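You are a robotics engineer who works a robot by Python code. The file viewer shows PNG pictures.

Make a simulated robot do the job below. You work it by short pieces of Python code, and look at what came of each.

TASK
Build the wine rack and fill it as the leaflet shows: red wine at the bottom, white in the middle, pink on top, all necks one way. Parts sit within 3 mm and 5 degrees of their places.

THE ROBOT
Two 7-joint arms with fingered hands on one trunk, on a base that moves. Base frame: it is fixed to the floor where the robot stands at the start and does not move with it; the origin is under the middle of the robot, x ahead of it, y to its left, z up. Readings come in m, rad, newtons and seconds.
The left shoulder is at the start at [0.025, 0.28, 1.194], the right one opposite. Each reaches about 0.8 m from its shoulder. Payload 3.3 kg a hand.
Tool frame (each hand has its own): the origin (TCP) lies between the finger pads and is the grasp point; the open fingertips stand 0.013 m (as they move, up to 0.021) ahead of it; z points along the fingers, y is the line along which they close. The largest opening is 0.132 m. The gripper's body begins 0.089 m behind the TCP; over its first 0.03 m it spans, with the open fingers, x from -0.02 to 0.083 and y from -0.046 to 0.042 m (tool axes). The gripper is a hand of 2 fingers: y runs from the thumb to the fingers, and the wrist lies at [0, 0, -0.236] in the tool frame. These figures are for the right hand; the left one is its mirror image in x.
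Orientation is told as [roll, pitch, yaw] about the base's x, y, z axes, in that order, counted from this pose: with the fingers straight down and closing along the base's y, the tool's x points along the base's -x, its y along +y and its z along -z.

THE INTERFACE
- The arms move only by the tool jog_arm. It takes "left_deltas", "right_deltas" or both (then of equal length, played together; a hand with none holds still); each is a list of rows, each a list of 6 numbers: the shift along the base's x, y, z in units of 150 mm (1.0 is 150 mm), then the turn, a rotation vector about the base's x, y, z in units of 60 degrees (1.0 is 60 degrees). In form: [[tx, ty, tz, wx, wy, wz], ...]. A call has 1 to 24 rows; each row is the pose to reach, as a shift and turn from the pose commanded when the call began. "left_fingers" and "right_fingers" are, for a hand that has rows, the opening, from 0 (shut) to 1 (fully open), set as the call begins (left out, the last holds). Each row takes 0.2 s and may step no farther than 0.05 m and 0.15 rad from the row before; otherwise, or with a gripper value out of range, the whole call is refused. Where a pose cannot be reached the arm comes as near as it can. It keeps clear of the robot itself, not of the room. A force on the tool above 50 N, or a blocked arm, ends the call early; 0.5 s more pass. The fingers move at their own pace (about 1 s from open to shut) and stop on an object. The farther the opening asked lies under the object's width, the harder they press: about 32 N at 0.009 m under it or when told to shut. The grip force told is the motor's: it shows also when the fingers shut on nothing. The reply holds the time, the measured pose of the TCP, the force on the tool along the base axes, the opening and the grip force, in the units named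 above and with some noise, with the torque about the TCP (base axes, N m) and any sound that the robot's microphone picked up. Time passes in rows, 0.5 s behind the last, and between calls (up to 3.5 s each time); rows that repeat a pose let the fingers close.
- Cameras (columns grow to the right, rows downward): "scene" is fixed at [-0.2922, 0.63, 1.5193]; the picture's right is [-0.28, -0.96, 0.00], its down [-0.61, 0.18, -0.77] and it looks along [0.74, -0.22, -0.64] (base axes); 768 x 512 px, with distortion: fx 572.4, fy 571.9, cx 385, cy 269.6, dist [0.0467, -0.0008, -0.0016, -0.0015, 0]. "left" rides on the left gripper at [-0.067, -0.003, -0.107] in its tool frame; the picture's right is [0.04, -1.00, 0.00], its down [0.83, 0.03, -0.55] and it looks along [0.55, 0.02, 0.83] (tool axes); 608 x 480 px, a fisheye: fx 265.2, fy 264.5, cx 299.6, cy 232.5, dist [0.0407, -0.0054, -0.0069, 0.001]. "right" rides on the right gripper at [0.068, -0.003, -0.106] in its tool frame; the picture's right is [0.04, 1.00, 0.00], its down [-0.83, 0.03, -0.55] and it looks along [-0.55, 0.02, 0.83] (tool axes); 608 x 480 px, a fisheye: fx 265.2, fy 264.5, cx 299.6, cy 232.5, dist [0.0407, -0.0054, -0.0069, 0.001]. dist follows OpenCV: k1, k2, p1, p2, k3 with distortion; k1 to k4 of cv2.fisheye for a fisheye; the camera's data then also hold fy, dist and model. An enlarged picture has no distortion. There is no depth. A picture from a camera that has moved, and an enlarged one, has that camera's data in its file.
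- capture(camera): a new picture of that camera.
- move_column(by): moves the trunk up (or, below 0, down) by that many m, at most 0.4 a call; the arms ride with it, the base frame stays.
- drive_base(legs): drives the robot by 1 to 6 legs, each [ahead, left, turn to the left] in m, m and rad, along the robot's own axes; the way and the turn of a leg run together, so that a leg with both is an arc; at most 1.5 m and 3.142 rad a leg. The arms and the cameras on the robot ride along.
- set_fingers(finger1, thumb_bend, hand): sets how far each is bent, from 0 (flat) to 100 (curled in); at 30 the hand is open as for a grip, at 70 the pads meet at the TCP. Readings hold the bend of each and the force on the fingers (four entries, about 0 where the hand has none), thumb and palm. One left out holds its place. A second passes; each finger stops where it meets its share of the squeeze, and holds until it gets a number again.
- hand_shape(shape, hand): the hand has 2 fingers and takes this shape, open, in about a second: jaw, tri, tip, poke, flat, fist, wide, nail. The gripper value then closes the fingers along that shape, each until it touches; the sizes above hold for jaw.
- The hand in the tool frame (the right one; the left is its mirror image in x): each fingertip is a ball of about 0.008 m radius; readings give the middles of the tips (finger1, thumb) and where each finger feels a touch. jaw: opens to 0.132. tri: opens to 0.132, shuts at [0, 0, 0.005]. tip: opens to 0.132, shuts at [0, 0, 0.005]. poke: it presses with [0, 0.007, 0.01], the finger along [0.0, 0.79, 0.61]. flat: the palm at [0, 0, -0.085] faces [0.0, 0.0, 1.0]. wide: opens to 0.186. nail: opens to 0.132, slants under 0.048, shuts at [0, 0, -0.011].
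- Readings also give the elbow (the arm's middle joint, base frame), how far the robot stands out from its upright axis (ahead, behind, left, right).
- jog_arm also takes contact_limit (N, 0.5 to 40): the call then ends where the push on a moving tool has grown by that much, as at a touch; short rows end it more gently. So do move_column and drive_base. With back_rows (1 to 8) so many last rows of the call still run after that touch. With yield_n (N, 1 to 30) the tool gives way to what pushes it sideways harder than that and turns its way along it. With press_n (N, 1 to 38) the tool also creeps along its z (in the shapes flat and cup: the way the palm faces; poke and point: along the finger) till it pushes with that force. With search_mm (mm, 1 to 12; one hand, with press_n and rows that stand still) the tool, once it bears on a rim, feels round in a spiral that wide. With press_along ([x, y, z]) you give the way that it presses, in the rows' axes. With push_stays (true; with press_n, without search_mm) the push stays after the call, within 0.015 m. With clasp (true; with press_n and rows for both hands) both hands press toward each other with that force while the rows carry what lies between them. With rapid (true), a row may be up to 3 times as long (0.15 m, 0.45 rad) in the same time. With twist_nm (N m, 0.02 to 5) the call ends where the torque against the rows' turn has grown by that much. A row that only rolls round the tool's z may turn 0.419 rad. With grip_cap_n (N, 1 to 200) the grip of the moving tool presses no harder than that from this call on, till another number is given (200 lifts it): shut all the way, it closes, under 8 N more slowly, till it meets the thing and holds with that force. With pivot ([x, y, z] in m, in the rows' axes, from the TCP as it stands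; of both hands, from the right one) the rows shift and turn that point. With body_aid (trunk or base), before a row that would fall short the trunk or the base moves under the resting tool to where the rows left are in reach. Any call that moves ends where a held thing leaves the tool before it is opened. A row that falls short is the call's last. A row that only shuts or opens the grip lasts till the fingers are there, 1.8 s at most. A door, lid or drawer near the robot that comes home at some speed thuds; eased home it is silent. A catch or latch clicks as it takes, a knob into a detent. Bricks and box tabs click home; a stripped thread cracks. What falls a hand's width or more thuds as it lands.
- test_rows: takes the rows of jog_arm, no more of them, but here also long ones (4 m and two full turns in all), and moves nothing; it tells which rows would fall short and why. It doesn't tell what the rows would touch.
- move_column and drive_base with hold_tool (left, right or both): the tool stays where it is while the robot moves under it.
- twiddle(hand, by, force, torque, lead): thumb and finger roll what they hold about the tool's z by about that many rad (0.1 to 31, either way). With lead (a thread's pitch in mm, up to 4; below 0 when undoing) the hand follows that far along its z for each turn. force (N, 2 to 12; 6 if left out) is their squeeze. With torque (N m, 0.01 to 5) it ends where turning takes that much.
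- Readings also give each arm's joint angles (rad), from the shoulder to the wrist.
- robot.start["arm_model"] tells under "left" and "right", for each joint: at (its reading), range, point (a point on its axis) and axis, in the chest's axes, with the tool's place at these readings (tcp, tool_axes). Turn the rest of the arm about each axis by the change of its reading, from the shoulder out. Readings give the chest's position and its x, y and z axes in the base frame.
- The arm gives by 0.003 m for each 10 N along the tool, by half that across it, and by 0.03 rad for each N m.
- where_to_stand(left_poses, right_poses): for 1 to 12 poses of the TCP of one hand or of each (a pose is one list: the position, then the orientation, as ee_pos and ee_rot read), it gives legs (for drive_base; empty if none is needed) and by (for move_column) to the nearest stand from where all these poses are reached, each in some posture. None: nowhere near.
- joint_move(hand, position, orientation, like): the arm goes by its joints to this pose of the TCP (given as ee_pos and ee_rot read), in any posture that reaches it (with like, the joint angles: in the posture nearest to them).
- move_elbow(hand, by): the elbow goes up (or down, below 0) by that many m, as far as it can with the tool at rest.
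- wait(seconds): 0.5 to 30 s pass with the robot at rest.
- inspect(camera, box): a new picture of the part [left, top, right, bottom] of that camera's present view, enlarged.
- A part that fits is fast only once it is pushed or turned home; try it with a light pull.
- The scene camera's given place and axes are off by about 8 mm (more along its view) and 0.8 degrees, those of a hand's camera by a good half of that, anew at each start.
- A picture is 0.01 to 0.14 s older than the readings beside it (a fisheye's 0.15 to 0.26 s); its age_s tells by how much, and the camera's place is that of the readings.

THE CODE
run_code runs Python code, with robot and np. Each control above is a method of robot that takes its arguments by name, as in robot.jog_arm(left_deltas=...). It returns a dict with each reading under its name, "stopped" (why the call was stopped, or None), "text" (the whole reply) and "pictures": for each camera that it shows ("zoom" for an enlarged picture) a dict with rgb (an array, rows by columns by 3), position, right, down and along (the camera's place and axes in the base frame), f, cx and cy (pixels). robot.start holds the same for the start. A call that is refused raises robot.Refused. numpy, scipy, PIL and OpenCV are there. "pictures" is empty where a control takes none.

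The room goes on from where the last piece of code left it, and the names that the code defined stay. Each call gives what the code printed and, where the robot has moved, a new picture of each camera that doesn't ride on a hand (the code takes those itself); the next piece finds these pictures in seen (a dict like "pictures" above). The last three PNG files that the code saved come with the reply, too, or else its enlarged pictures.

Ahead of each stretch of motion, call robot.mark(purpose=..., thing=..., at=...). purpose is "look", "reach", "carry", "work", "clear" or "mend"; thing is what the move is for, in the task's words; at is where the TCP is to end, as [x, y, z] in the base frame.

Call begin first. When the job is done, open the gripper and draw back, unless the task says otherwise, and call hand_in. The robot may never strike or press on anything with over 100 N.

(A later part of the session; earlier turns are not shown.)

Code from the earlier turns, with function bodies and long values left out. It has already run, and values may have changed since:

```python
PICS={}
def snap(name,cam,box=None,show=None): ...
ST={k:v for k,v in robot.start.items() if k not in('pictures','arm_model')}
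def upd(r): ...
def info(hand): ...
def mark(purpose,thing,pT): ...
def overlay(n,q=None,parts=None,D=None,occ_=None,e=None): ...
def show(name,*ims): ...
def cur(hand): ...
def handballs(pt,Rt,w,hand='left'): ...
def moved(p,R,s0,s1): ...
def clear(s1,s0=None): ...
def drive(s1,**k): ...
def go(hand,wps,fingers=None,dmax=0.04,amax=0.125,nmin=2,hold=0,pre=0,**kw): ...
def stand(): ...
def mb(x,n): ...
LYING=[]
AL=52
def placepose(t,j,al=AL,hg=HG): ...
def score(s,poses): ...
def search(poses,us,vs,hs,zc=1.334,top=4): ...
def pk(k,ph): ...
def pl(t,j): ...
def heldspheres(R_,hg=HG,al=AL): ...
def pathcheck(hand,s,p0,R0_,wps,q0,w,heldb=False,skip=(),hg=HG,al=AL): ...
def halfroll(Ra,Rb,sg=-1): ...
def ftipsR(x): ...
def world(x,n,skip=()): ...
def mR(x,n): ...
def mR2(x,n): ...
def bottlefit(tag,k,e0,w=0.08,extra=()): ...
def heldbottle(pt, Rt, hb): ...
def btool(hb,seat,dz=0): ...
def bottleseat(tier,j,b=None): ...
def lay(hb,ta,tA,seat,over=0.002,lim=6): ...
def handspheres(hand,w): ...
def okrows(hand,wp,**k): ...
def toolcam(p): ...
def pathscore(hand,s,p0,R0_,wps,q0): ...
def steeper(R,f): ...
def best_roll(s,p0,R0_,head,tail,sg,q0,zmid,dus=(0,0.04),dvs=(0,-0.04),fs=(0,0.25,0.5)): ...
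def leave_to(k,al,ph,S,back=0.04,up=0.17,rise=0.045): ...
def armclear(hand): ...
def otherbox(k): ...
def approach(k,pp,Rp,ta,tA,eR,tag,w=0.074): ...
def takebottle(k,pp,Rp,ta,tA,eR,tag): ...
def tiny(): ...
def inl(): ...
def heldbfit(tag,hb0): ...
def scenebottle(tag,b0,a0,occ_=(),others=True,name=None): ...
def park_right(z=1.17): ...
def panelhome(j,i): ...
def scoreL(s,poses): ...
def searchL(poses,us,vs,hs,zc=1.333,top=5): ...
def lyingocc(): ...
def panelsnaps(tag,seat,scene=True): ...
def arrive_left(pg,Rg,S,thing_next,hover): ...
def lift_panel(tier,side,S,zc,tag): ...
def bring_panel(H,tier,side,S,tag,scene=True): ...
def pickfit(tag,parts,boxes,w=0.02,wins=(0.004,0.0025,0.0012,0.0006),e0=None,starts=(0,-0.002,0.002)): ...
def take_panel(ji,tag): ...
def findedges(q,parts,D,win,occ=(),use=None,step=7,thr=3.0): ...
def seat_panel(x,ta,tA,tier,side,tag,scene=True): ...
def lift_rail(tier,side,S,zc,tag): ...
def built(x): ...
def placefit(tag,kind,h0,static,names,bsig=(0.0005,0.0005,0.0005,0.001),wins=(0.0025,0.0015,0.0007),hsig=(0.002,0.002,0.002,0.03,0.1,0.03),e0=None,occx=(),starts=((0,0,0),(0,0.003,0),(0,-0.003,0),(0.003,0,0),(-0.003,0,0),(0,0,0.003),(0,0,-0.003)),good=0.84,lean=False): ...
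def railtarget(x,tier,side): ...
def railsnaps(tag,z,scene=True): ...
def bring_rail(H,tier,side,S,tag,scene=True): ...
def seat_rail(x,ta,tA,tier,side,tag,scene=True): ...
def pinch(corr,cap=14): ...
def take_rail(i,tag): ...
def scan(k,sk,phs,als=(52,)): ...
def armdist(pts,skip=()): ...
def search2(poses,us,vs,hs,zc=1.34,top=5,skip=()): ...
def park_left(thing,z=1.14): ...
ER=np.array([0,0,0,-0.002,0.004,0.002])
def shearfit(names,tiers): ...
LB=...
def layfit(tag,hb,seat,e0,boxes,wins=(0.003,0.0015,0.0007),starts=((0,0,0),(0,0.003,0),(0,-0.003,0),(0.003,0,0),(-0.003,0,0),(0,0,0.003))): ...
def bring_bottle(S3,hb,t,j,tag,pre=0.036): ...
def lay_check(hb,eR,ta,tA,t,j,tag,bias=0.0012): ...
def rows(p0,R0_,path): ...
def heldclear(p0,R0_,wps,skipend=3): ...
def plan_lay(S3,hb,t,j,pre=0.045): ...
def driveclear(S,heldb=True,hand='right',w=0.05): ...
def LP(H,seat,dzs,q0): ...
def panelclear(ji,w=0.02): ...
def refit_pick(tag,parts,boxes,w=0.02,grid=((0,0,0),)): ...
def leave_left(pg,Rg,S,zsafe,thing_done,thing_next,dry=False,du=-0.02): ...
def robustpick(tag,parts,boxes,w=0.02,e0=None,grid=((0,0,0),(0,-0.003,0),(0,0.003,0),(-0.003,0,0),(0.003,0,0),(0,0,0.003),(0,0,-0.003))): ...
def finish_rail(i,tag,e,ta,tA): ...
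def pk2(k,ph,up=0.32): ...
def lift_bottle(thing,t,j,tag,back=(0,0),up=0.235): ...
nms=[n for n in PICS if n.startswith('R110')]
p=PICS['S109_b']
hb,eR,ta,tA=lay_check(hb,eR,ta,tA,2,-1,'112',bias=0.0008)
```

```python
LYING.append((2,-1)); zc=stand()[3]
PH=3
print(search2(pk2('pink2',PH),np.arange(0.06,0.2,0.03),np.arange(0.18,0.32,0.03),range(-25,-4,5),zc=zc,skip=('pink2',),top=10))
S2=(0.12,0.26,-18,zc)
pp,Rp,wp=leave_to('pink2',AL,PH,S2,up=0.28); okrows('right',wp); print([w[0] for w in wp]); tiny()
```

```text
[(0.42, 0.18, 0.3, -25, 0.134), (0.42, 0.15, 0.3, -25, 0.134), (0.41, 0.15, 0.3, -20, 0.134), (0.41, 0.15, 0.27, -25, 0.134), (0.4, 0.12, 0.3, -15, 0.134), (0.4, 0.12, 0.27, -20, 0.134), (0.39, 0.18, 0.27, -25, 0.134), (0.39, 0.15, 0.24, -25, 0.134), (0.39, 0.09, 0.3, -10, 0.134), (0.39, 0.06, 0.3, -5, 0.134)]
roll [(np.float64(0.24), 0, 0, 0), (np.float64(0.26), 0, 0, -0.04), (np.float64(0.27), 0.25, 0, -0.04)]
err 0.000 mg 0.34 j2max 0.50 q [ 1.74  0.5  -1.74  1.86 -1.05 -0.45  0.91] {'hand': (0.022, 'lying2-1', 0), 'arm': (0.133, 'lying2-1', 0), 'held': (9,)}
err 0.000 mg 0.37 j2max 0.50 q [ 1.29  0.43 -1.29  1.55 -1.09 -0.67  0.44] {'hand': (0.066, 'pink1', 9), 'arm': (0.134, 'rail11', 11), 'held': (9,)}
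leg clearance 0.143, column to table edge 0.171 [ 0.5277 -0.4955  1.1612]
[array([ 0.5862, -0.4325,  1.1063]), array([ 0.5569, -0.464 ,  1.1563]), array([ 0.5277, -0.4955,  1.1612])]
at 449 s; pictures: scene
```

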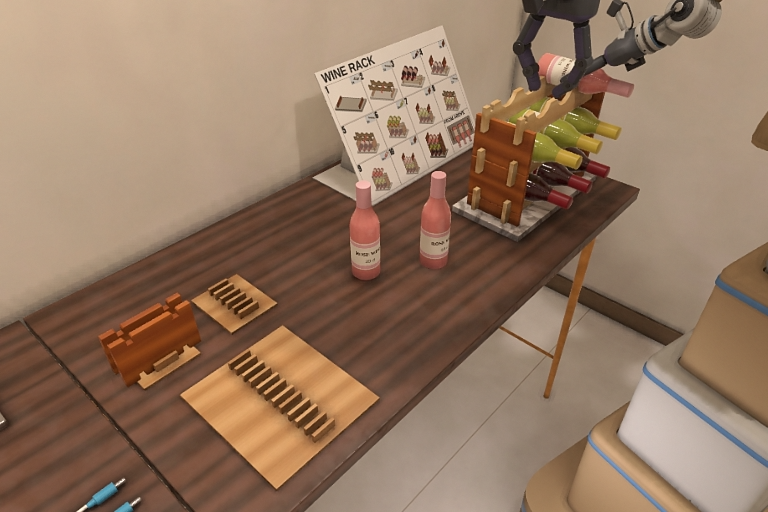

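```python
mark('clear','pink wine bottle',wp[-1][0])
go('right',wp,fingers=0.064/0.132,pre=1,dmax=0.03,amax=0.135)
c=driveclear(S2,False,'right',0.064); print(c); assert c[0]>0.03
mark('reach','pink wine bottle',pp); drive(S2)
eR,ta,tA=bottlefit('113','pink2',ER,w=0.064); print(inl(),(pp-ta)*1000)
show('a.png',overlay('R113_1'),overlay('R113_2'))
```

```text
right t 456.0 T [ 0.5274 -0.4978  1.1612] rpy [ -0.27 -37.85   7.73] w 0.0642 grip 0.0 F [ 0.  -0.1 -0.2] M [-0.04 -0.    0.03] stopped: None
   q [1.499, 0.504, -1.421, 1.803, -1.248, -0.55, 0.784] elbow [ 0.24 -0.7   1.39] stand (0.0605, -0.2461, -13.4, 1.4038)
(0.061, 'lying2-1')
leg clearance 0.143, column to table edge 0.171
drove to (0.1151, 0.2665, -18.21, 1.4034) t 459.6 None
R113_1 84/84 0.56 | R113_2 105/105 0.52
e [ 0.      0.0031 -0.001   0.0007  0.0017  0.0001] bottle moved [0.0002 0.0004]
0.783068783068783 [  36.3686   -6.2902 -279.281 ]
at 460 s; pictures: scene, a.png
```

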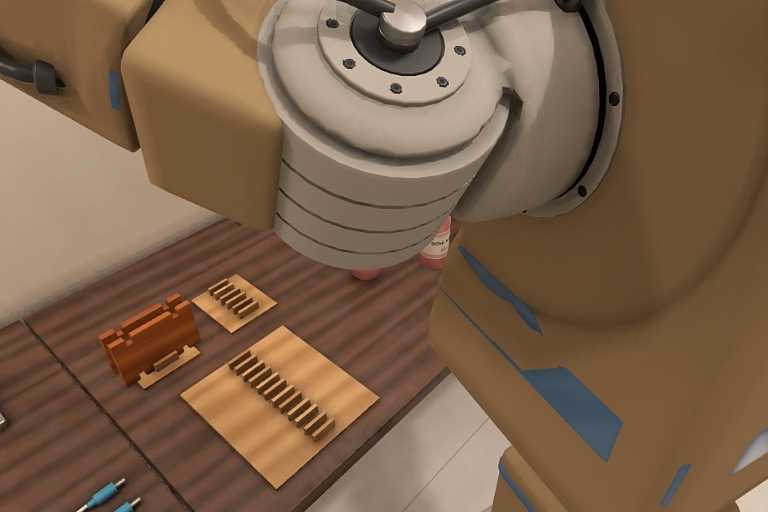

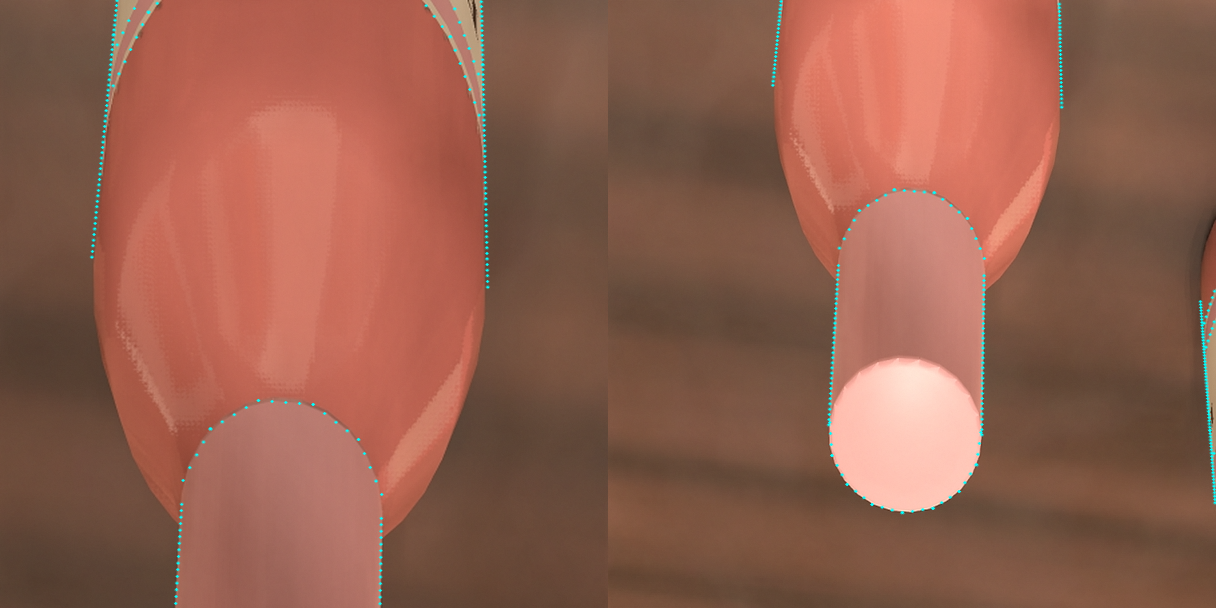

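```python
eR,ta,tA=approach('pink2',pp,Rp,ta,tA,eR,'114')
eR=takebottle('pink2',pp,Rp,ta,tA,eR,'115')
snap('R115_0','right',show='a.png')
```

```text
right t 461.9 T [ 0.6041 -0.028   0.9264] rpy [ -0.18 -38.16   3.11] w 0.073 grip 0.0 F [ 0.3 -0.6  0.9] M [ 0.02  0.03 -0.07] stopped: None
   q [1.054, 0.335, -1.695, 1.159, -0.382, -0.504, 0.101] elbow [ 0.26 -0.15  1.26] stand (0.1151, 0.2663, -18.21, 1.4033)
R114_1 161/238 0.31 | R114_2 16/69 0.36
e [-0.0001  0.0032  0.0006 -0.0026  0.0043  0.0015] bottle moved [-0.0003  0.0002]
off mm [  4.5  -0.8 -46.2] arm (0.125, 'pink2')
right t 463.1 T [ 0.6075 -0.0265  0.8802] rpy [ -0.08 -38.3    3.12] w 0.073 grip 0.0 F [-0.1 -0.1  0.3] M [ 0.01 -0.01  0.08] stopped: None
   q [0.969, 0.225, -1.73, 0.897, -0.265, -0.379, 0.024] elbow [ 0.26 -0.11  1.24] stand (0.1151, 0.2663, -18.21, 1.4033)
R115_1 124/199 0.39 | R115_2 5/27 0.17
e [ 0.0003  0.0025 -0.0014 -0.0008  0.0022 -0.0028] bottle moved [ 0.0004 -0.0003]
off mm [-0.  -0.5  4.2] [0.0, 0.0, 0.1, 0.0, 0.1, 0.0]
right t 465.3 T [ 0.6087 -0.0275  0.8797] rpy [ -0.21 -38.18   3.07] w 0.0486 grip 31.9 F [-0.3 -1.5  0.8] M [ 0.    0.   -0.01] stopped: None
   q [0.969, 0.22, -1.73, 0.892, -0.267, -0.38, 0.024] elbow [ 0.26 -0.11  1.24] stand (0.1151, 0.2663, -18.21, 1.4033)
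   >> right_touch: [[0.0002, 0.0284, 0.005], [0.0004, -0.027, 0.0043]]
   fingers [29.5, 0.0, 0.0, 0.0, 30.5, 0.0] [[-0.0003, 0.032, 0.0055], [0.0003, -0.0319, 0.0041]]
at 465 s; pictures: scene, a.png
```

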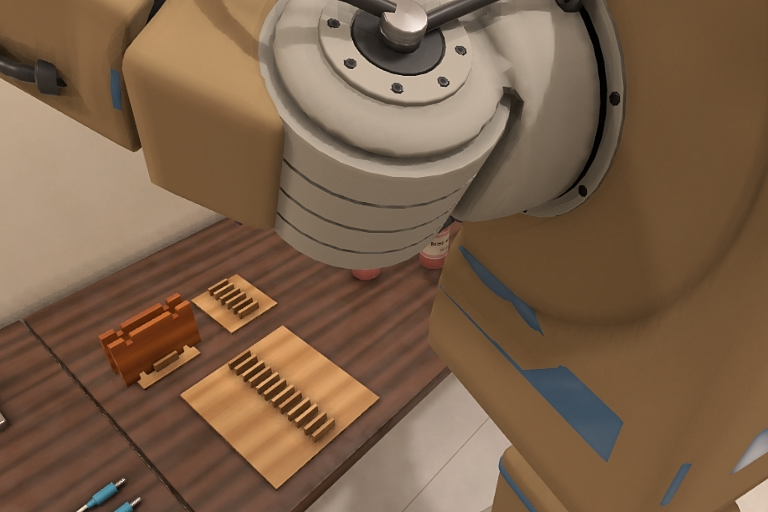

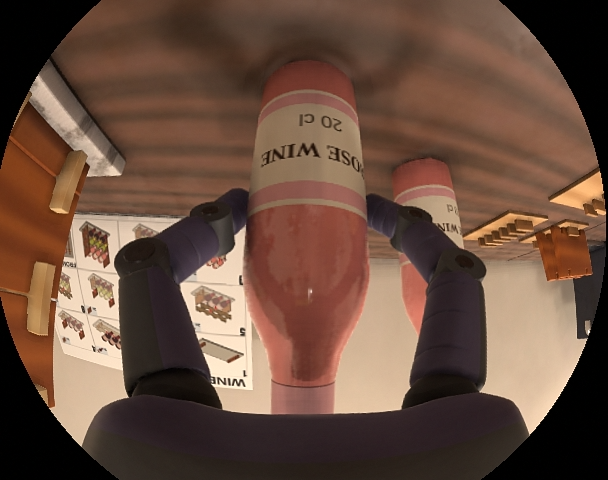

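```python
hb=lift_bottle('pink wine bottle',2,0,'116',up=0.325)
zc=stand()[3]
S3=(0.05,-0.165,-13,zc); print(clear(S3),driveclear(S3),driveclear(S3,False,'left',0.02)); wp,pq2=plan_lay(S3,hb,2,0,0.036)
tiny()
```

```text
right t 468.2 T [ 0.608  -0.0267  1.2067] rpy [ -0.1  -38.14   3.08] w 0.0486 grip 32.2 F [-0.2 -0.3 -4.4] M [-0.04  0.03  0.03] stopped: None
   q [1.583, 0.429, -1.353, 1.588, -1.288, -0.445, 0.672] elbow [ 0.28 -0.18  1.41] stand (0.115, 0.2664, -18.21, 1.4013)
   >> right_touch: [[0.0001, 0.0285, 0.0048], [0.0, -0.0272, 0.0031]]
in hand (inliers 0.92): height 0.0772 off 0.0012 0.0011 angle 51.98 side 0.02
leg clearance 0.140, column to table edge 0.176 (0.027, 'lying2-1') (0.265, 'pink1')
roll [(np.float64(0.21), 0, 0, 0), (np.float64(0.21), 0.25, 0, 0), (np.float64(0.21), 0, 0.04, 0)]
[ 0.5675 -0.4121  1.2067] zmid 1.2147183813001405 held clearance 0.027278400888823863
err 0.000 mg 0.24 j2max 0.42 q [ 1.59  0.18 -1.98  1.59 -0.69 -0.83 -2.17] {'hand': (0.023, 'lying2-1', 26), 'arm': (0.141, 'lying2-1', 26), 'held': (0.016, 'rail10', 26)}
at 468 s; pictures: scene
```

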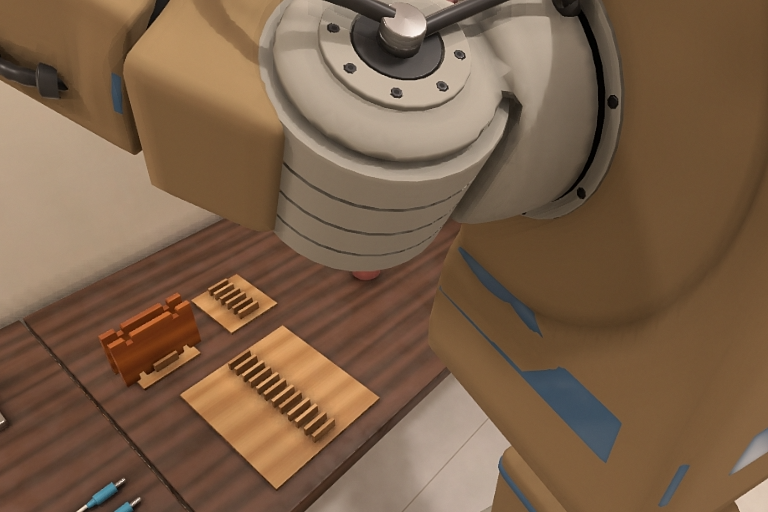

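```python
def plan_lay(S3,hb,t,j,pre=0.045):
    p,R=moved(*cur('right'),stand(),S3); pq2,Rq2=btool(hb,bottleseat(t,j)); zm=max(p[2]-0.04,pq2[2]+pre+0.06)
    tail=[(pq2+[0.012,0,pre+0.045],Rq2),(pq2+[0,0,pre],None)]
    for k in range(8):
        m=(p+tail[0][0])/2; m[2]=zm
        if heldclear(p,R,[(m,halfroll(R,Rq2))]+tail)>0.0235: break
        zm+=0.01
    wp=best_roll(S3,p,R,[],tail,-1,ST['right_joint angles'],zm); hc=heldclear(p,R,wp); print(p,'zmid',zm,'held clearance',hc)
    if hc<0.02: raise Exception('too close')
    q=pathcheck('right',S3,p,R,wp,ST['right_joint angles'],0.05,True); return wp,pq2
def bring_bottle(S3,hb,t,j,tag,pre=0.036):
    drive(S3); wp,pq2=plan_lay(stand(),hb,t,j,pre)
    okrows('right',wp+[(pq2,None)]); go('right',wp,dmax=0.03,amax=0.13,hold=1)
    hb=heldbfit(tag,hb); eR,ta,tA=layfit(tag,hb,bottleseat(t,j),ER,LB[j])
    show('a.png',overlay('R%s_r1'%tag),overlay('R%s_r2'%tag))
    scenebottle(tag,*heldbottle(ta,tA,hb),handballs(ta,tA,0.05)+handballs(*cur('left'),0.02))
    return hb,eR,ta,tA
hb,eR,ta,tA=bring_bottle(S3,hb,2,0,'117')
```

```text
leg clearance 0.140, column to table edge 0.176
drove to (0.054, -0.1692, -13.23, 1.4013) t 471.0 None
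roll [(np.float64(0.21), 0, 0, 0), (np.float64(0.21), 0.25, 0, 0), (np.float64(0.21), 0, 0.04, 0)]
[ 0.5675 -0.4145  1.2064] zmid 1.1864447516419903 held clearance 0.023944206863647337
err 0.000 mg 0.24 j2max 0.41 q [ 1.58  0.17 -1.97  1.59 -0.71 -0.84 -2.16] {'hand': (0.023, 'lying2-1', 26), 'arm': (0.141, 'lying2-1', 26), 'held': (0.016, 'rail10', 26)}
right t 477.6 T [ 0.5799 -0.3537  1.0977] rpy [ -0.13  51.63 179.76] w 0.0486 grip 32.1 F [-1.2 -0.1 -3.4] M [-0.02 -0.02 -0.02] stopped: None
   q [1.7, 0.094, -2.19, 1.62, -0.654, -0.763, -1.96] elbow [ 0.29 -0.51  1.43] stand (0.0541, -0.1687, -13.23, 1.4026)
   >> right_touch: [[0.0002, 0.0286, 0.0054], [-0.0005, -0.0261, 0.0038]]
in hand (inliers 0.95): height 0.0771 off 0.0010 0.0012 angle 52.87 side 0.11
inliers [0.64, 0.67, 0.65, 0.67, 0.65, 0.7] e [-0.0026  0.0001 -0.0011  0.0007  0.0037  0.0023] offset mm [  0.6   0.1 -36.9] axis deg [-0.   -1.24 -0.05]
scene sees it off by mm [-2.1  0.1 -1.9] inliers 0.72
at 478 s; pictures: scene, a.png
```

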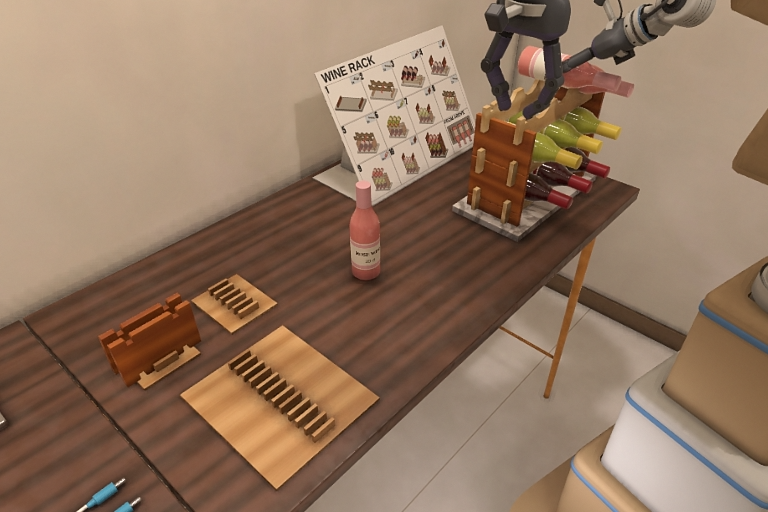

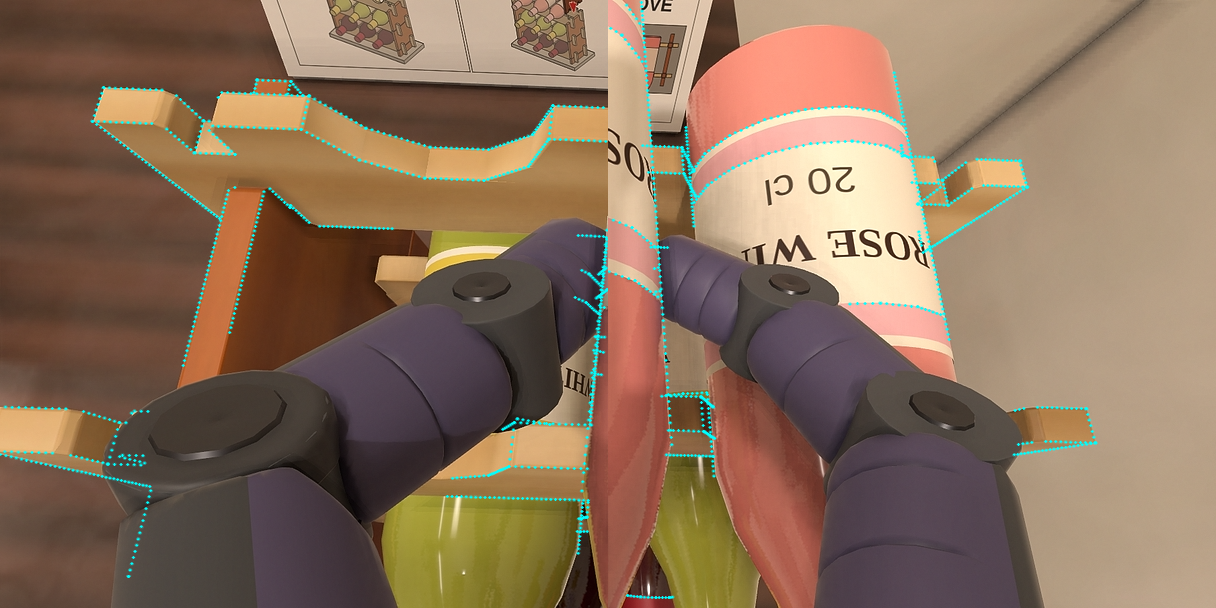

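```python
hb,eR,ta,tA=lay_check(hb,eR,ta,tA,2,0,'118',bias=0.0008)
```

```text
right t 480.3 T [ 0.5813 -0.3537  1.0612] rpy [  0.12  52.87 179.81] w 0.0486 grip 31.9 F [ 0.3  0.4 -1.1] M [-0.05  0.02  0.02] stopped: stopped in row 9 (right hand): the force on the tool changed by as much as was asked; the commanded pose now lies on the row's line, as far along as the tool got
   q [1.583, 0.096, -2.211, 1.543, -0.527, -0.829, -2.087] elbow [ 0.3  -0.52  1.39] stand (0.0541, -0.1687, -13.23, 1.4026)
   >> right_touch: [[0.0003, 0.0286, 0.0056], [0.0, -0.0259, 0.004]]
left above seat mm: 0.8 [33.0, 0.0, 0.1, 0.0, 30.4, 0.0]
in hand (inliers 0.95): height 0.0771 off 0.0011 0.0012 angle 52.61 side 0.15
inliers [0.71, 0.71, 0.7] e [-0.0006  0.0022  0.0016  0.0002  0.0039  0.001 ] offset mm [-0.2 -0.4  0.4] axis deg [ 0.    0.14 -0.1 ]
scene sees it off by mm [-1.2  0.2 -0.7] inliers 0.78
at 480 s; pictures: scene, a.png
```

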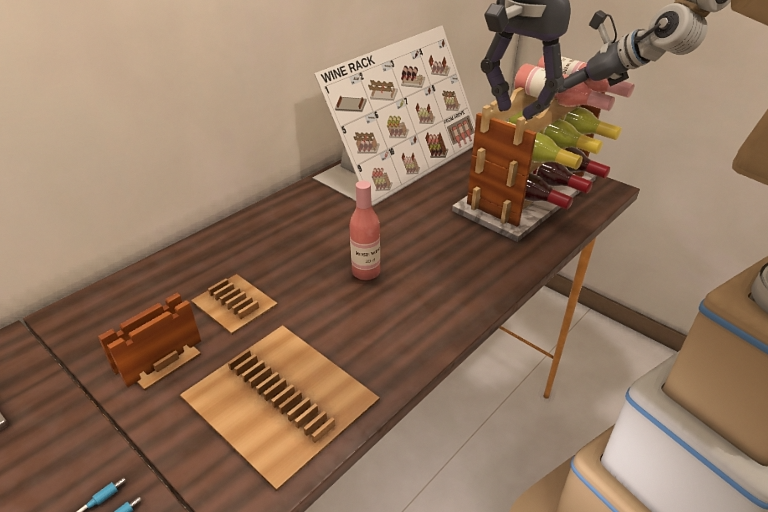

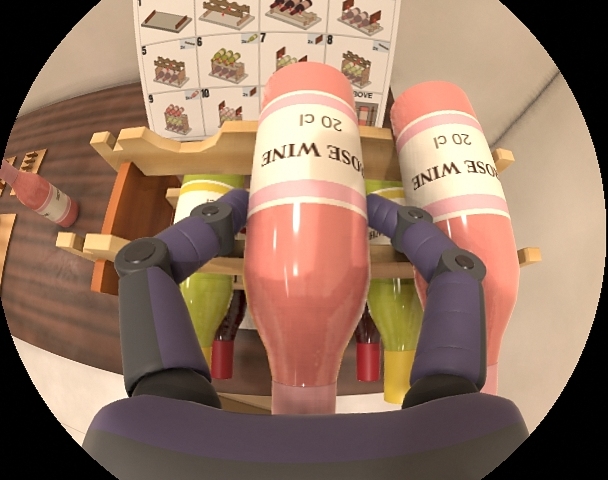

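```python
LYING.append((2,0)); zc=stand()[3]
for PH in (10,20):
    print(PH,search2(pk2('pink1',PH),np.arange(0.1,0.24,0.03),np.arange(0.18,0.34,0.03),range(-20,6,5),zc=zc,skip=('pink1',),top=8))
PH=15; S2=(0.17,0.28,-12,zc)
pp,Rp,wp=leave_to('pink1',AL,PH,S2,up=0.28); okrows('right',wp); print([w[0] for w in wp]); tiny()
```

```text
10 [(0.41, 0.22, 0.32999999999999996, -20, 0.176), (0.4, 0.13, 0.32999999999999996, -5, 0.183), (0.4, 0.1, 0.32999999999999996, 0, 0.186), (0.38, 0.22, 0.3, -20, 0.171), (0.38, 0.19, 0.3, -15, 0.173), (0.38, 0.1, 0.3, 0, 0.181), (0.37, 0.16, 0.3, -10, 0.175), (0.37, 0.13, 0.3, -5, 0.178)]
20 [(0.5, 0.22, 0.32999999999999996, -20, 0.16), (0.47, 0.22, 0.3, -20, 0.154), (0.47, 0.19, 0.3, -15, 0.156), (0.45, 0.22, 0.27, -20, 0.149), (0.45, 0.19, 0.27, -15, 0.151), (0.45, 0.13, 0.32999999999999996, 0, 0.157), (0.44, 0.22, 0.3, -15, 0.145), (0.44, 0.19, 0.3, -10, 0.146)]
roll [(np.float64(0.24), 0, 0, 0), (np.float64(0.26), 0, 0, -0.04), (np.float64(0.27), 0.25, 0, -0.04)]
err 0.000 mg 0.34 j2max 0.45 q [ 1.71  0.45 -1.7   1.84 -1.04 -0.44  0.83] {'hand': (0.021, 'lying2+0', 0), 'arm': (0.131, 'lying2+0', 0), 'held': (9,)}
err 0.000 mg 0.39 j2max 0.44 q [ 1.27  0.36 -1.29  1.53 -1.08 -0.65  0.37] {'hand': (0.066, 'table', 11), 'arm': (0.162, 'rail11', 10), 'held': (9,)}
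leg clearance 0.085, column to table edge 0.128 [ 0.5216 -0.3809  1.1612]
[array([ 0.5813, -0.3537,  1.1062]), array([ 0.5514, -0.3673,  1.1562]), array([ 0.5216, -0.3809,  1.1612])]
at 480 s; pictures: scene
```

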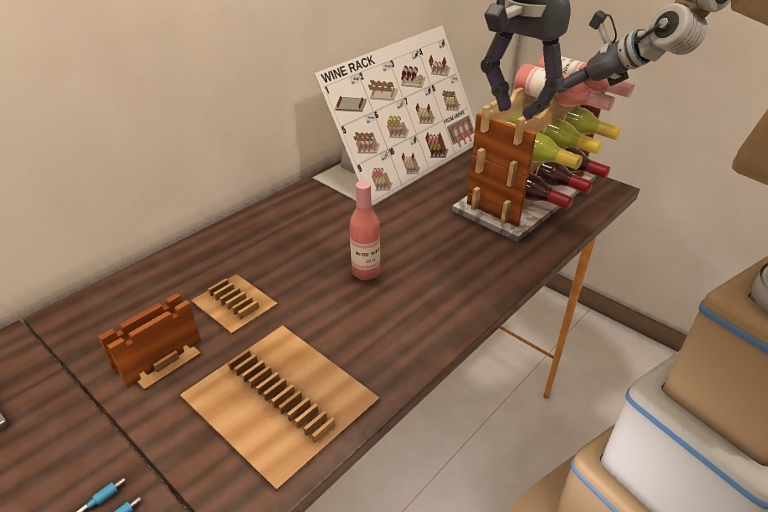

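```python
mark('clear','pink wine bottle',wp[-1][0])
go('right',wp,fingers=0.059/0.132,pre=1,dmax=0.03,amax=0.135)
c=driveclear(S2,False,'right',0.06); print(c); assert c[0]>0.03
mark('reach','pink wine bottle',pp); drive(S2)
eR,ta,tA=bottlefit('119','pink1',ER,w=0.06); print(inl(),(pp-ta)*1000)
show('a.png',overlay('R119_1'),overlay('R119_2'))
```

```text
right t 487.1 T [ 0.5218 -0.3813  1.162 ] rpy [ -0.04 -37.48  13.54] w 0.0593 grip 0.1 F [0.1 0.3 0.2] M [-0.03 -0.02  0.  ] stopped: None
   q [1.513, 0.457, -1.417, 1.812, -1.248, -0.515, 0.759] elbow [ 0.25 -0.61  1.39] stand (0.0541, -0.1687, -13.23, 1.4005)
(0.062, 'lying2+0')
leg clearance 0.085, column to table edge 0.128
drove to (0.1681, 0.2825, -11.79, 1.3995) t 490.0 None
R119_1 114/114 0.36 | R119_2 82/82 1.00
e [-0.003   0.0065 -0.0002  0.0019  0.0048  0.0011] bottle moved [-0.0001  0.0001]
0.6938775510204082 [  39.4222    4.5114 -280.8165]
at 490 s; pictures: scene, a.png
```

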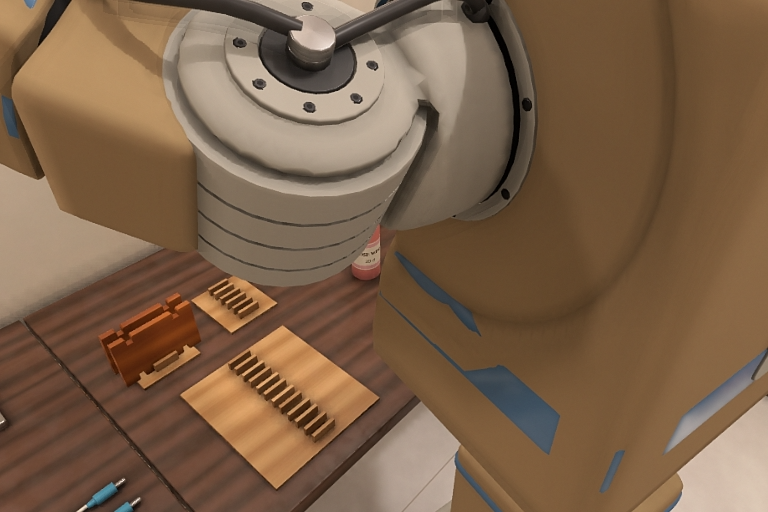

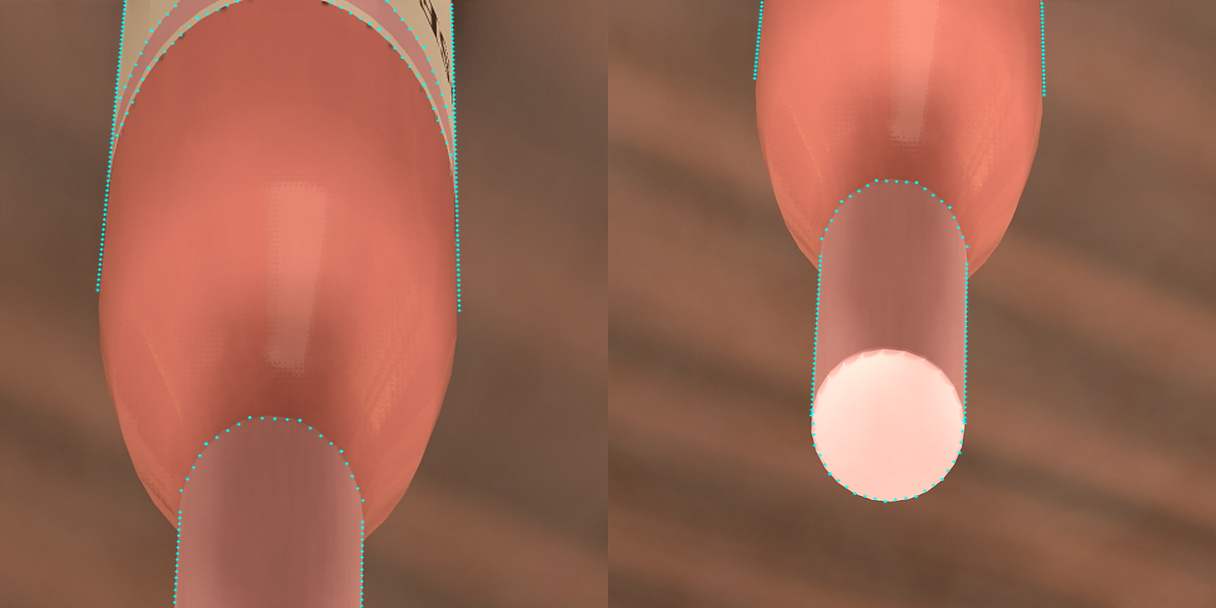

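```python
eR,ta,tA=approach('pink1',pp,Rp,ta,tA,eR,'120')
eR=takebottle('pink1',pp,Rp,ta,tA,eR,'121')
snap('R121_0','right',show='a.png')
```

```text
right t 493.0 T [0.6788 0.0846 0.9254] rpy [ -0.04 -38.17  14.69] w 0.0723 grip 0.1 F [ 0.4  0.7 -0.3] M [ 0.01 -0.03  0.02] stopped: None
   q [1.054, 0.283, -1.702, 1.161, -0.391, -0.492, 0.059] elbow [ 0.36 -0.1   1.26] stand (0.1681, 0.282, -11.79, 1.4005)
R120_1 166/166 0.24 | R120_2 64/64 0.19
e [-0.0012  0.0027 -0.0004 -0.0022  0.0022  0.003 ] bottle moved [0.0003 0.0003]
off mm [  5.1   1.2 -46.7] arm (0.122, 'pink1')
right t 494.3 T [0.6843 0.0864 0.8774] rpy [  0.24 -38.47  15.18] w 0.0723 grip 0.1 F [ 0.1 -0.1  0.2] M [ 0.02 -0.03 -0.02] stopped: None
   q [0.969, 0.169, -1.74, 0.88, -0.267, -0.344, -0.031] elbow [ 0.36 -0.06  1.23] stand (0.1681, 0.282, -11.79, 1.4005)
R121_1 168/168 0.27 | R121_2 8/8 0.47
e [ 0.0015 -0.0001 -0.0005 -0.0021  0.0023  0.0044] bottle moved [0.     0.0001]
off mm [-0.8 -0.9 -0.6] [0.1, 0.1, 0.0, 0.1, 0.0, 0.1]
right t 495.9 T [0.6846 0.0859 0.8772] rpy [  0.22 -38.46  15.12] w 0.049 grip 31.7 F [ 0.2 -0.5 -0.2] M [ 0.01 -0.01 -0.04] stopped: None
   q [0.969, 0.169, -1.74, 0.878, -0.267, -0.344, -0.03] elbow [ 0.36 -0.06  1.23] stand (0.1681, 0.282, -11.79, 1.4005)
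   >> right_touch: [[-0.0003, 0.0279, 0.005], [0.0005, -0.0277, 0.005]]
   fingers [28.7, 0.1, 0.1, 0.0, 29.3, 0.0] [[0.0004, 0.0313, 0.0052], [0.0002, -0.0319, 0.0041]]
at 496 s; pictures: scene, a.png
```

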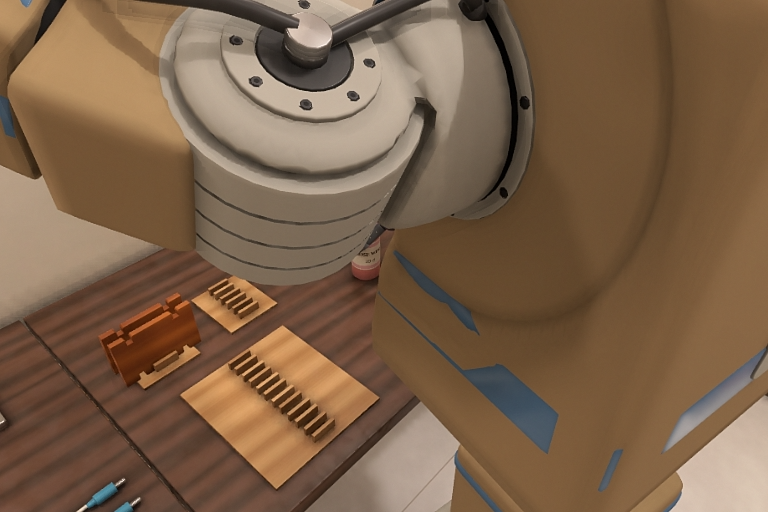

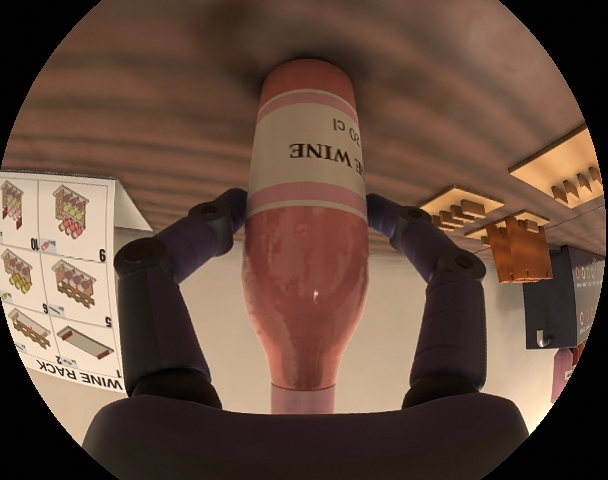

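```python
hb=lift_bottle('pink wine bottle',2,1,'122',up=0.32)
zc=stand()[3]
S3=(0.04,-0.09,-11,zc); print(clear(S3),driveclear(S3),driveclear(S3,False,'left',0.02)); wp,pq2=plan_lay(S3,hb,2,1,0.036)
tiny()
```

```text
right t 498.7 T [0.684  0.0857 1.1998] rpy [  0.02 -38.35  15.37] w 0.049 grip 32.1 F [ 0.1  0.  -3.7] M [-0.01  0.04  0.05] stopped: None
   q [1.559, 0.372, -1.34, 1.581, -1.26, -0.44, 0.607] elbow [ 0.39 -0.13  1.4 ] stand (0.1681, 0.282, -11.79, 1.4014)
   >> right_touch: [[-0.0001, 0.0284, 0.005], [0.0, -0.0278, 0.0036]]
in hand (inliers 0.93): height 0.0759 off 0.0027 0.0010 angle 52.12 side 0.37
leg clearance 0.083, column to table edge 0.130 (0.048, 'lying2+0') (0.363, 'rail11')
roll [(np.float64(0.23), 0, 0, 0), (np.float64(0.23), 0.25, 0, 0), (np.float64(0.24), 0, 0.04, 0)]
[ 0.5586 -0.2792  1.1998] zmid 1.1697628199131471 held clearance 0.02489146825177218
err 0.000 mg 0.27 j2max 0.37 q [ 1.57  0.2  -1.97  1.56 -0.71 -0.84 -2.17] {'hand': (0.022, 'lying2+0', 25), 'arm': (0.139, 'lying2+0', 25), 'held': (0.014, 'rail10', 25)}
at 499 s; pictures: scene
```

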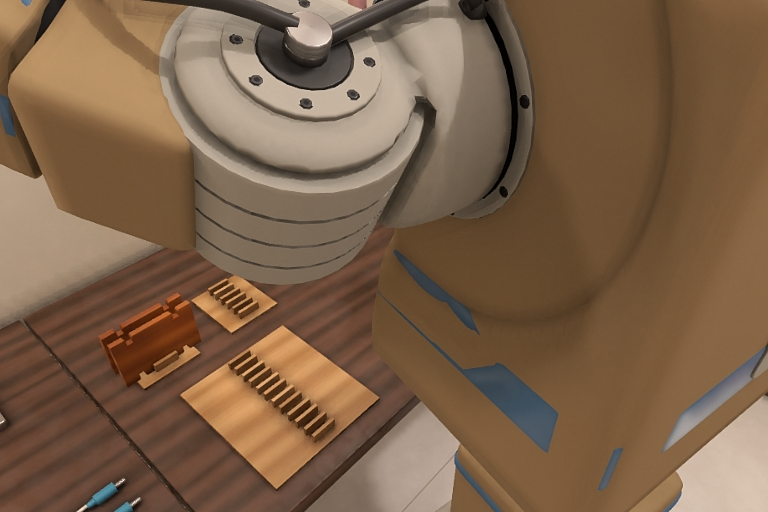

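```python
hb,eR,ta,tA=bring_bottle(S3,hb,2,1,'123')
```

```text
leg clearance 0.083, column to table edge 0.130
drove to (0.0367, -0.0886, -11.16, 1.4006) t 501.1 None
roll [(np.float64(0.24), 0, 0, 0), (np.float64(0.24), 0.25, 0, 0), (np.float64(0.25), 0, 0.04, 0)]
[ 0.5564 -0.2875  1.199 ] zmid 1.1789804382567615 held clearance 0.028163456294396358
err 0.000 mg 0.28 j2max 0.39 q [ 1.57  0.2  -1.97  1.55 -0.69 -0.83 -2.19] {'hand': (0.022, 'lying2+0', 25), 'arm': (0.139, 'lying2+0', 25), 'held': (0.014, 'rail10', 25)}
right t 508.0 T [ 0.583  -0.2671  1.0958] rpy [ -0.17  51.88 179.25] w 0.0489 grip 32.1 F [-0.1 -0.  -3.2] M [0.   0.   0.01] stopped: None
   q [1.703, 0.065, -2.213, 1.557, -0.661, -0.733, -1.92] elbow [ 0.29 -0.42  1.42] stand (0.0395, -0.0899, -11.62, 1.4017)
   >> right_touch: [[0.0007, 0.0282, 0.0044], [0.0, -0.0271, 0.0043]]
in hand (inliers 0.95): height 0.0758 off 0.0025 0.0012 angle 52.23 side 0.43
inliers [0.64, 0.65, 0.61, 0.62, 0.62, 0.63] e [ 0.0004  0.0035 -0.0001  0.0006  0.0059  0.0016] offset mm [ -0.6  -9.2 -35.8] axis deg [-0.   -0.55  0.05]
scene sees it off by mm [-1.9 -0.2 -0.7] inliers 0.63
at 508 s; pictures: scene, a.png
```

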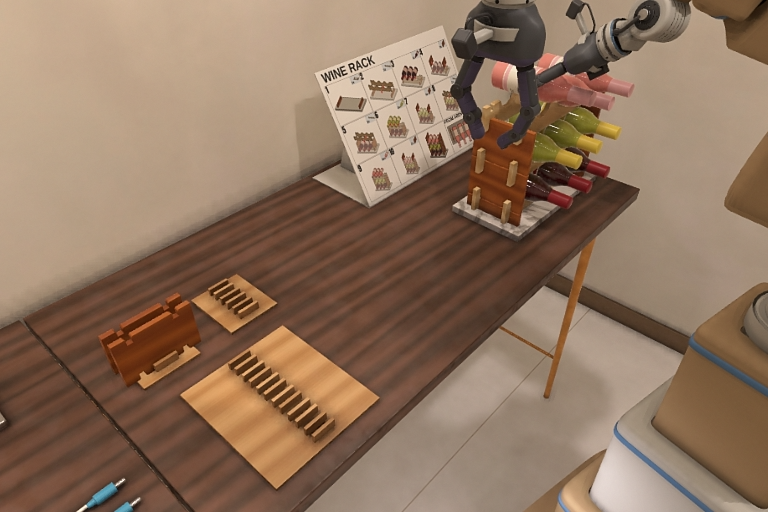

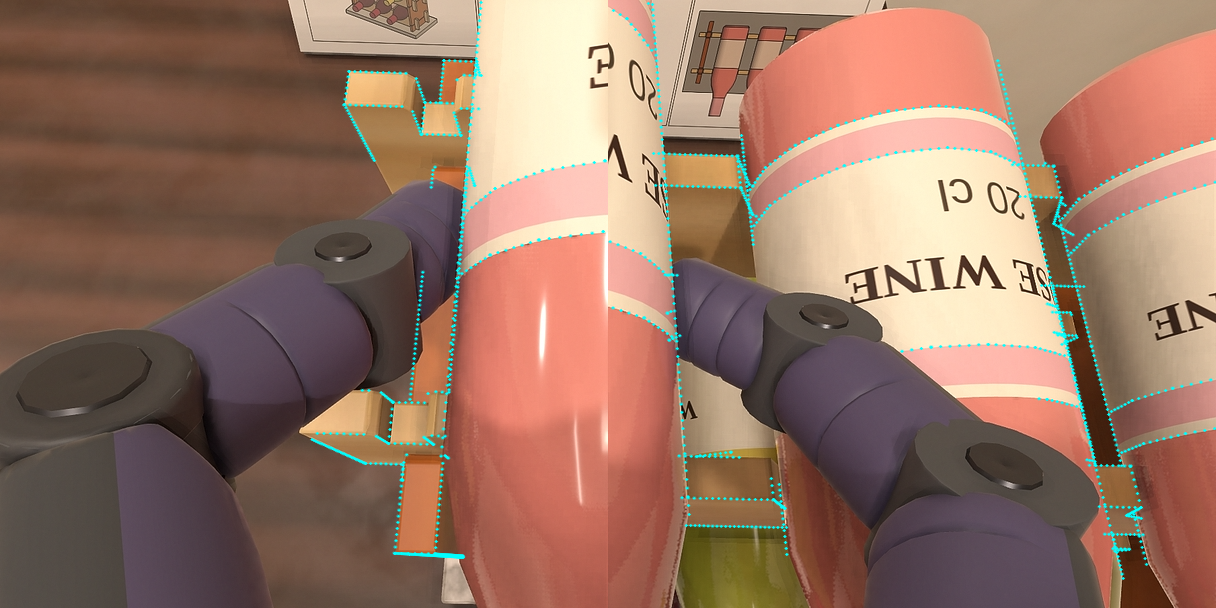

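```python
hb,eR,ta,tA=lay_check(hb,eR,ta,tA,2,1,'124',bias=0.0008)
```

```text
right t 510.4 T [ 0.5832 -0.2763  1.0598] rpy [   0.43   52.82 -179.81] w 0.0489 grip 32.1 F [ 0.4  3.3 -2. ] M [-0.11  0.04 -0.1 ] stopped: None
   q [1.56, 0.129, -2.187, 1.506, -0.522, -0.817, -2.129] elbow [ 0.29 -0.44  1.38] stand (0.0395, -0.0899, -11.62, 1.4036)
   >> right_touch: [[-0.0005, 0.0274, 0.0052], [-0.0001, -0.0274, 0.0032]]
left above seat mm: 0.0 [35.2, 0.0, 0.1, 0.0, 31.6, 0.0]
in hand (inliers 0.96): height 0.0758 off 0.0024 0.0010 angle 52.36 side 0.48
inliers [0.66, 0.62, 0.66] e [ 0.0022  0.002  -0.     -0.0004  0.0053  0.0037] offset mm [-0.1 -0.  -2.2] axis deg [ 0.    0.35 -0.47]
scene sees it off by mm [-2.6  0.1  0.7] inliers 0.76
at 510 s; pictures: scene, a.png
```

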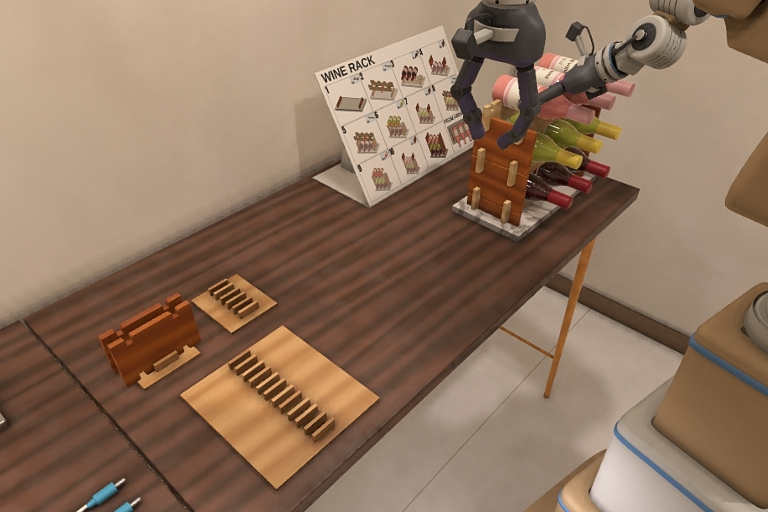

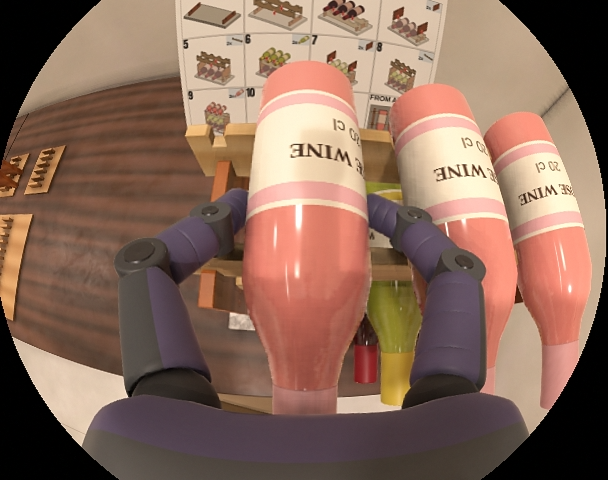

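```python
upd(robot.wait(seconds=0.5)); info('right'); print(ST['right_finger forces'],ST.get('right_mean force'))
hb=heldbfit('125',hb); bx=[[b[0]-15,b[1]-20,b[2]+10,b[3]] for b in LB[1]]
eR,ta,tA=layfit('125',hb,bottleseat(2,1),eR,bx,starts=((0,0,0),(0,0.002,0),(0,-0.002,0),(0,0,-0.002)))
show('a.png',overlay('R125_r1'),overlay('R125_r2'),overlay('R125_r3'))
oc=handballs(ta,tA,0.05)+handballs(*cur('left'),0.02)
for j in (1,0,-1): scenebottle('125',*bottleseat(2,j),oc)
scenebottle('125',*bottleseat(2,1),oc); show('b.png',overlay('S125_b'))
```

```text
right t 510.9 T [ 0.5832 -0.2763  1.0598] rpy [   0.41   52.84 -179.83] w 0.0489 grip 31.8 F [-1.2  3.7 -1.9] M [-0.1   0.06 -0.04] stopped: None
   q [1.56, 0.129, -2.187, 1.508, -0.52, -0.817, -2.131] elbow [ 0.29 -0.44  1.38] stand (0.0395, -0.0899, -11.62, 1.4037)
   >> right_touch: [[-0.0007, 0.0284, 0.0053], [-0.0012, -0.0274, 0.0043]]
[35.4, 0.1, 0.1, 0.0, 31.6, 0.0] [-2.12, 2.38, -2.65]
in hand (inliers 0.97): height 0.0758 off 0.0024 0.0010 angle 52.34 side 0.47
inliers [0.63, 0.59, 0.64, 0.62] e [-0.0039  0.0035 -0.0019 -0.0006  0.0069  0.0018] offset mm [ 0.3 -0.8 -0.3] axis deg [ 0.    0.29 -0.36]
scene sees it off by mm [-2.6  0.   0.7] inliers 0.77
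scene sees it off by mm [-2.3 -0.1  0.4] inliers 0.66
scene sees it off by mm [-2.2 -0.2 -0. ] inliers 0.67
scene sees it off by mm [-2.6  0.   0.7] inliers 0.77
at 511 s; pictures: scene, a.png, b.png
```

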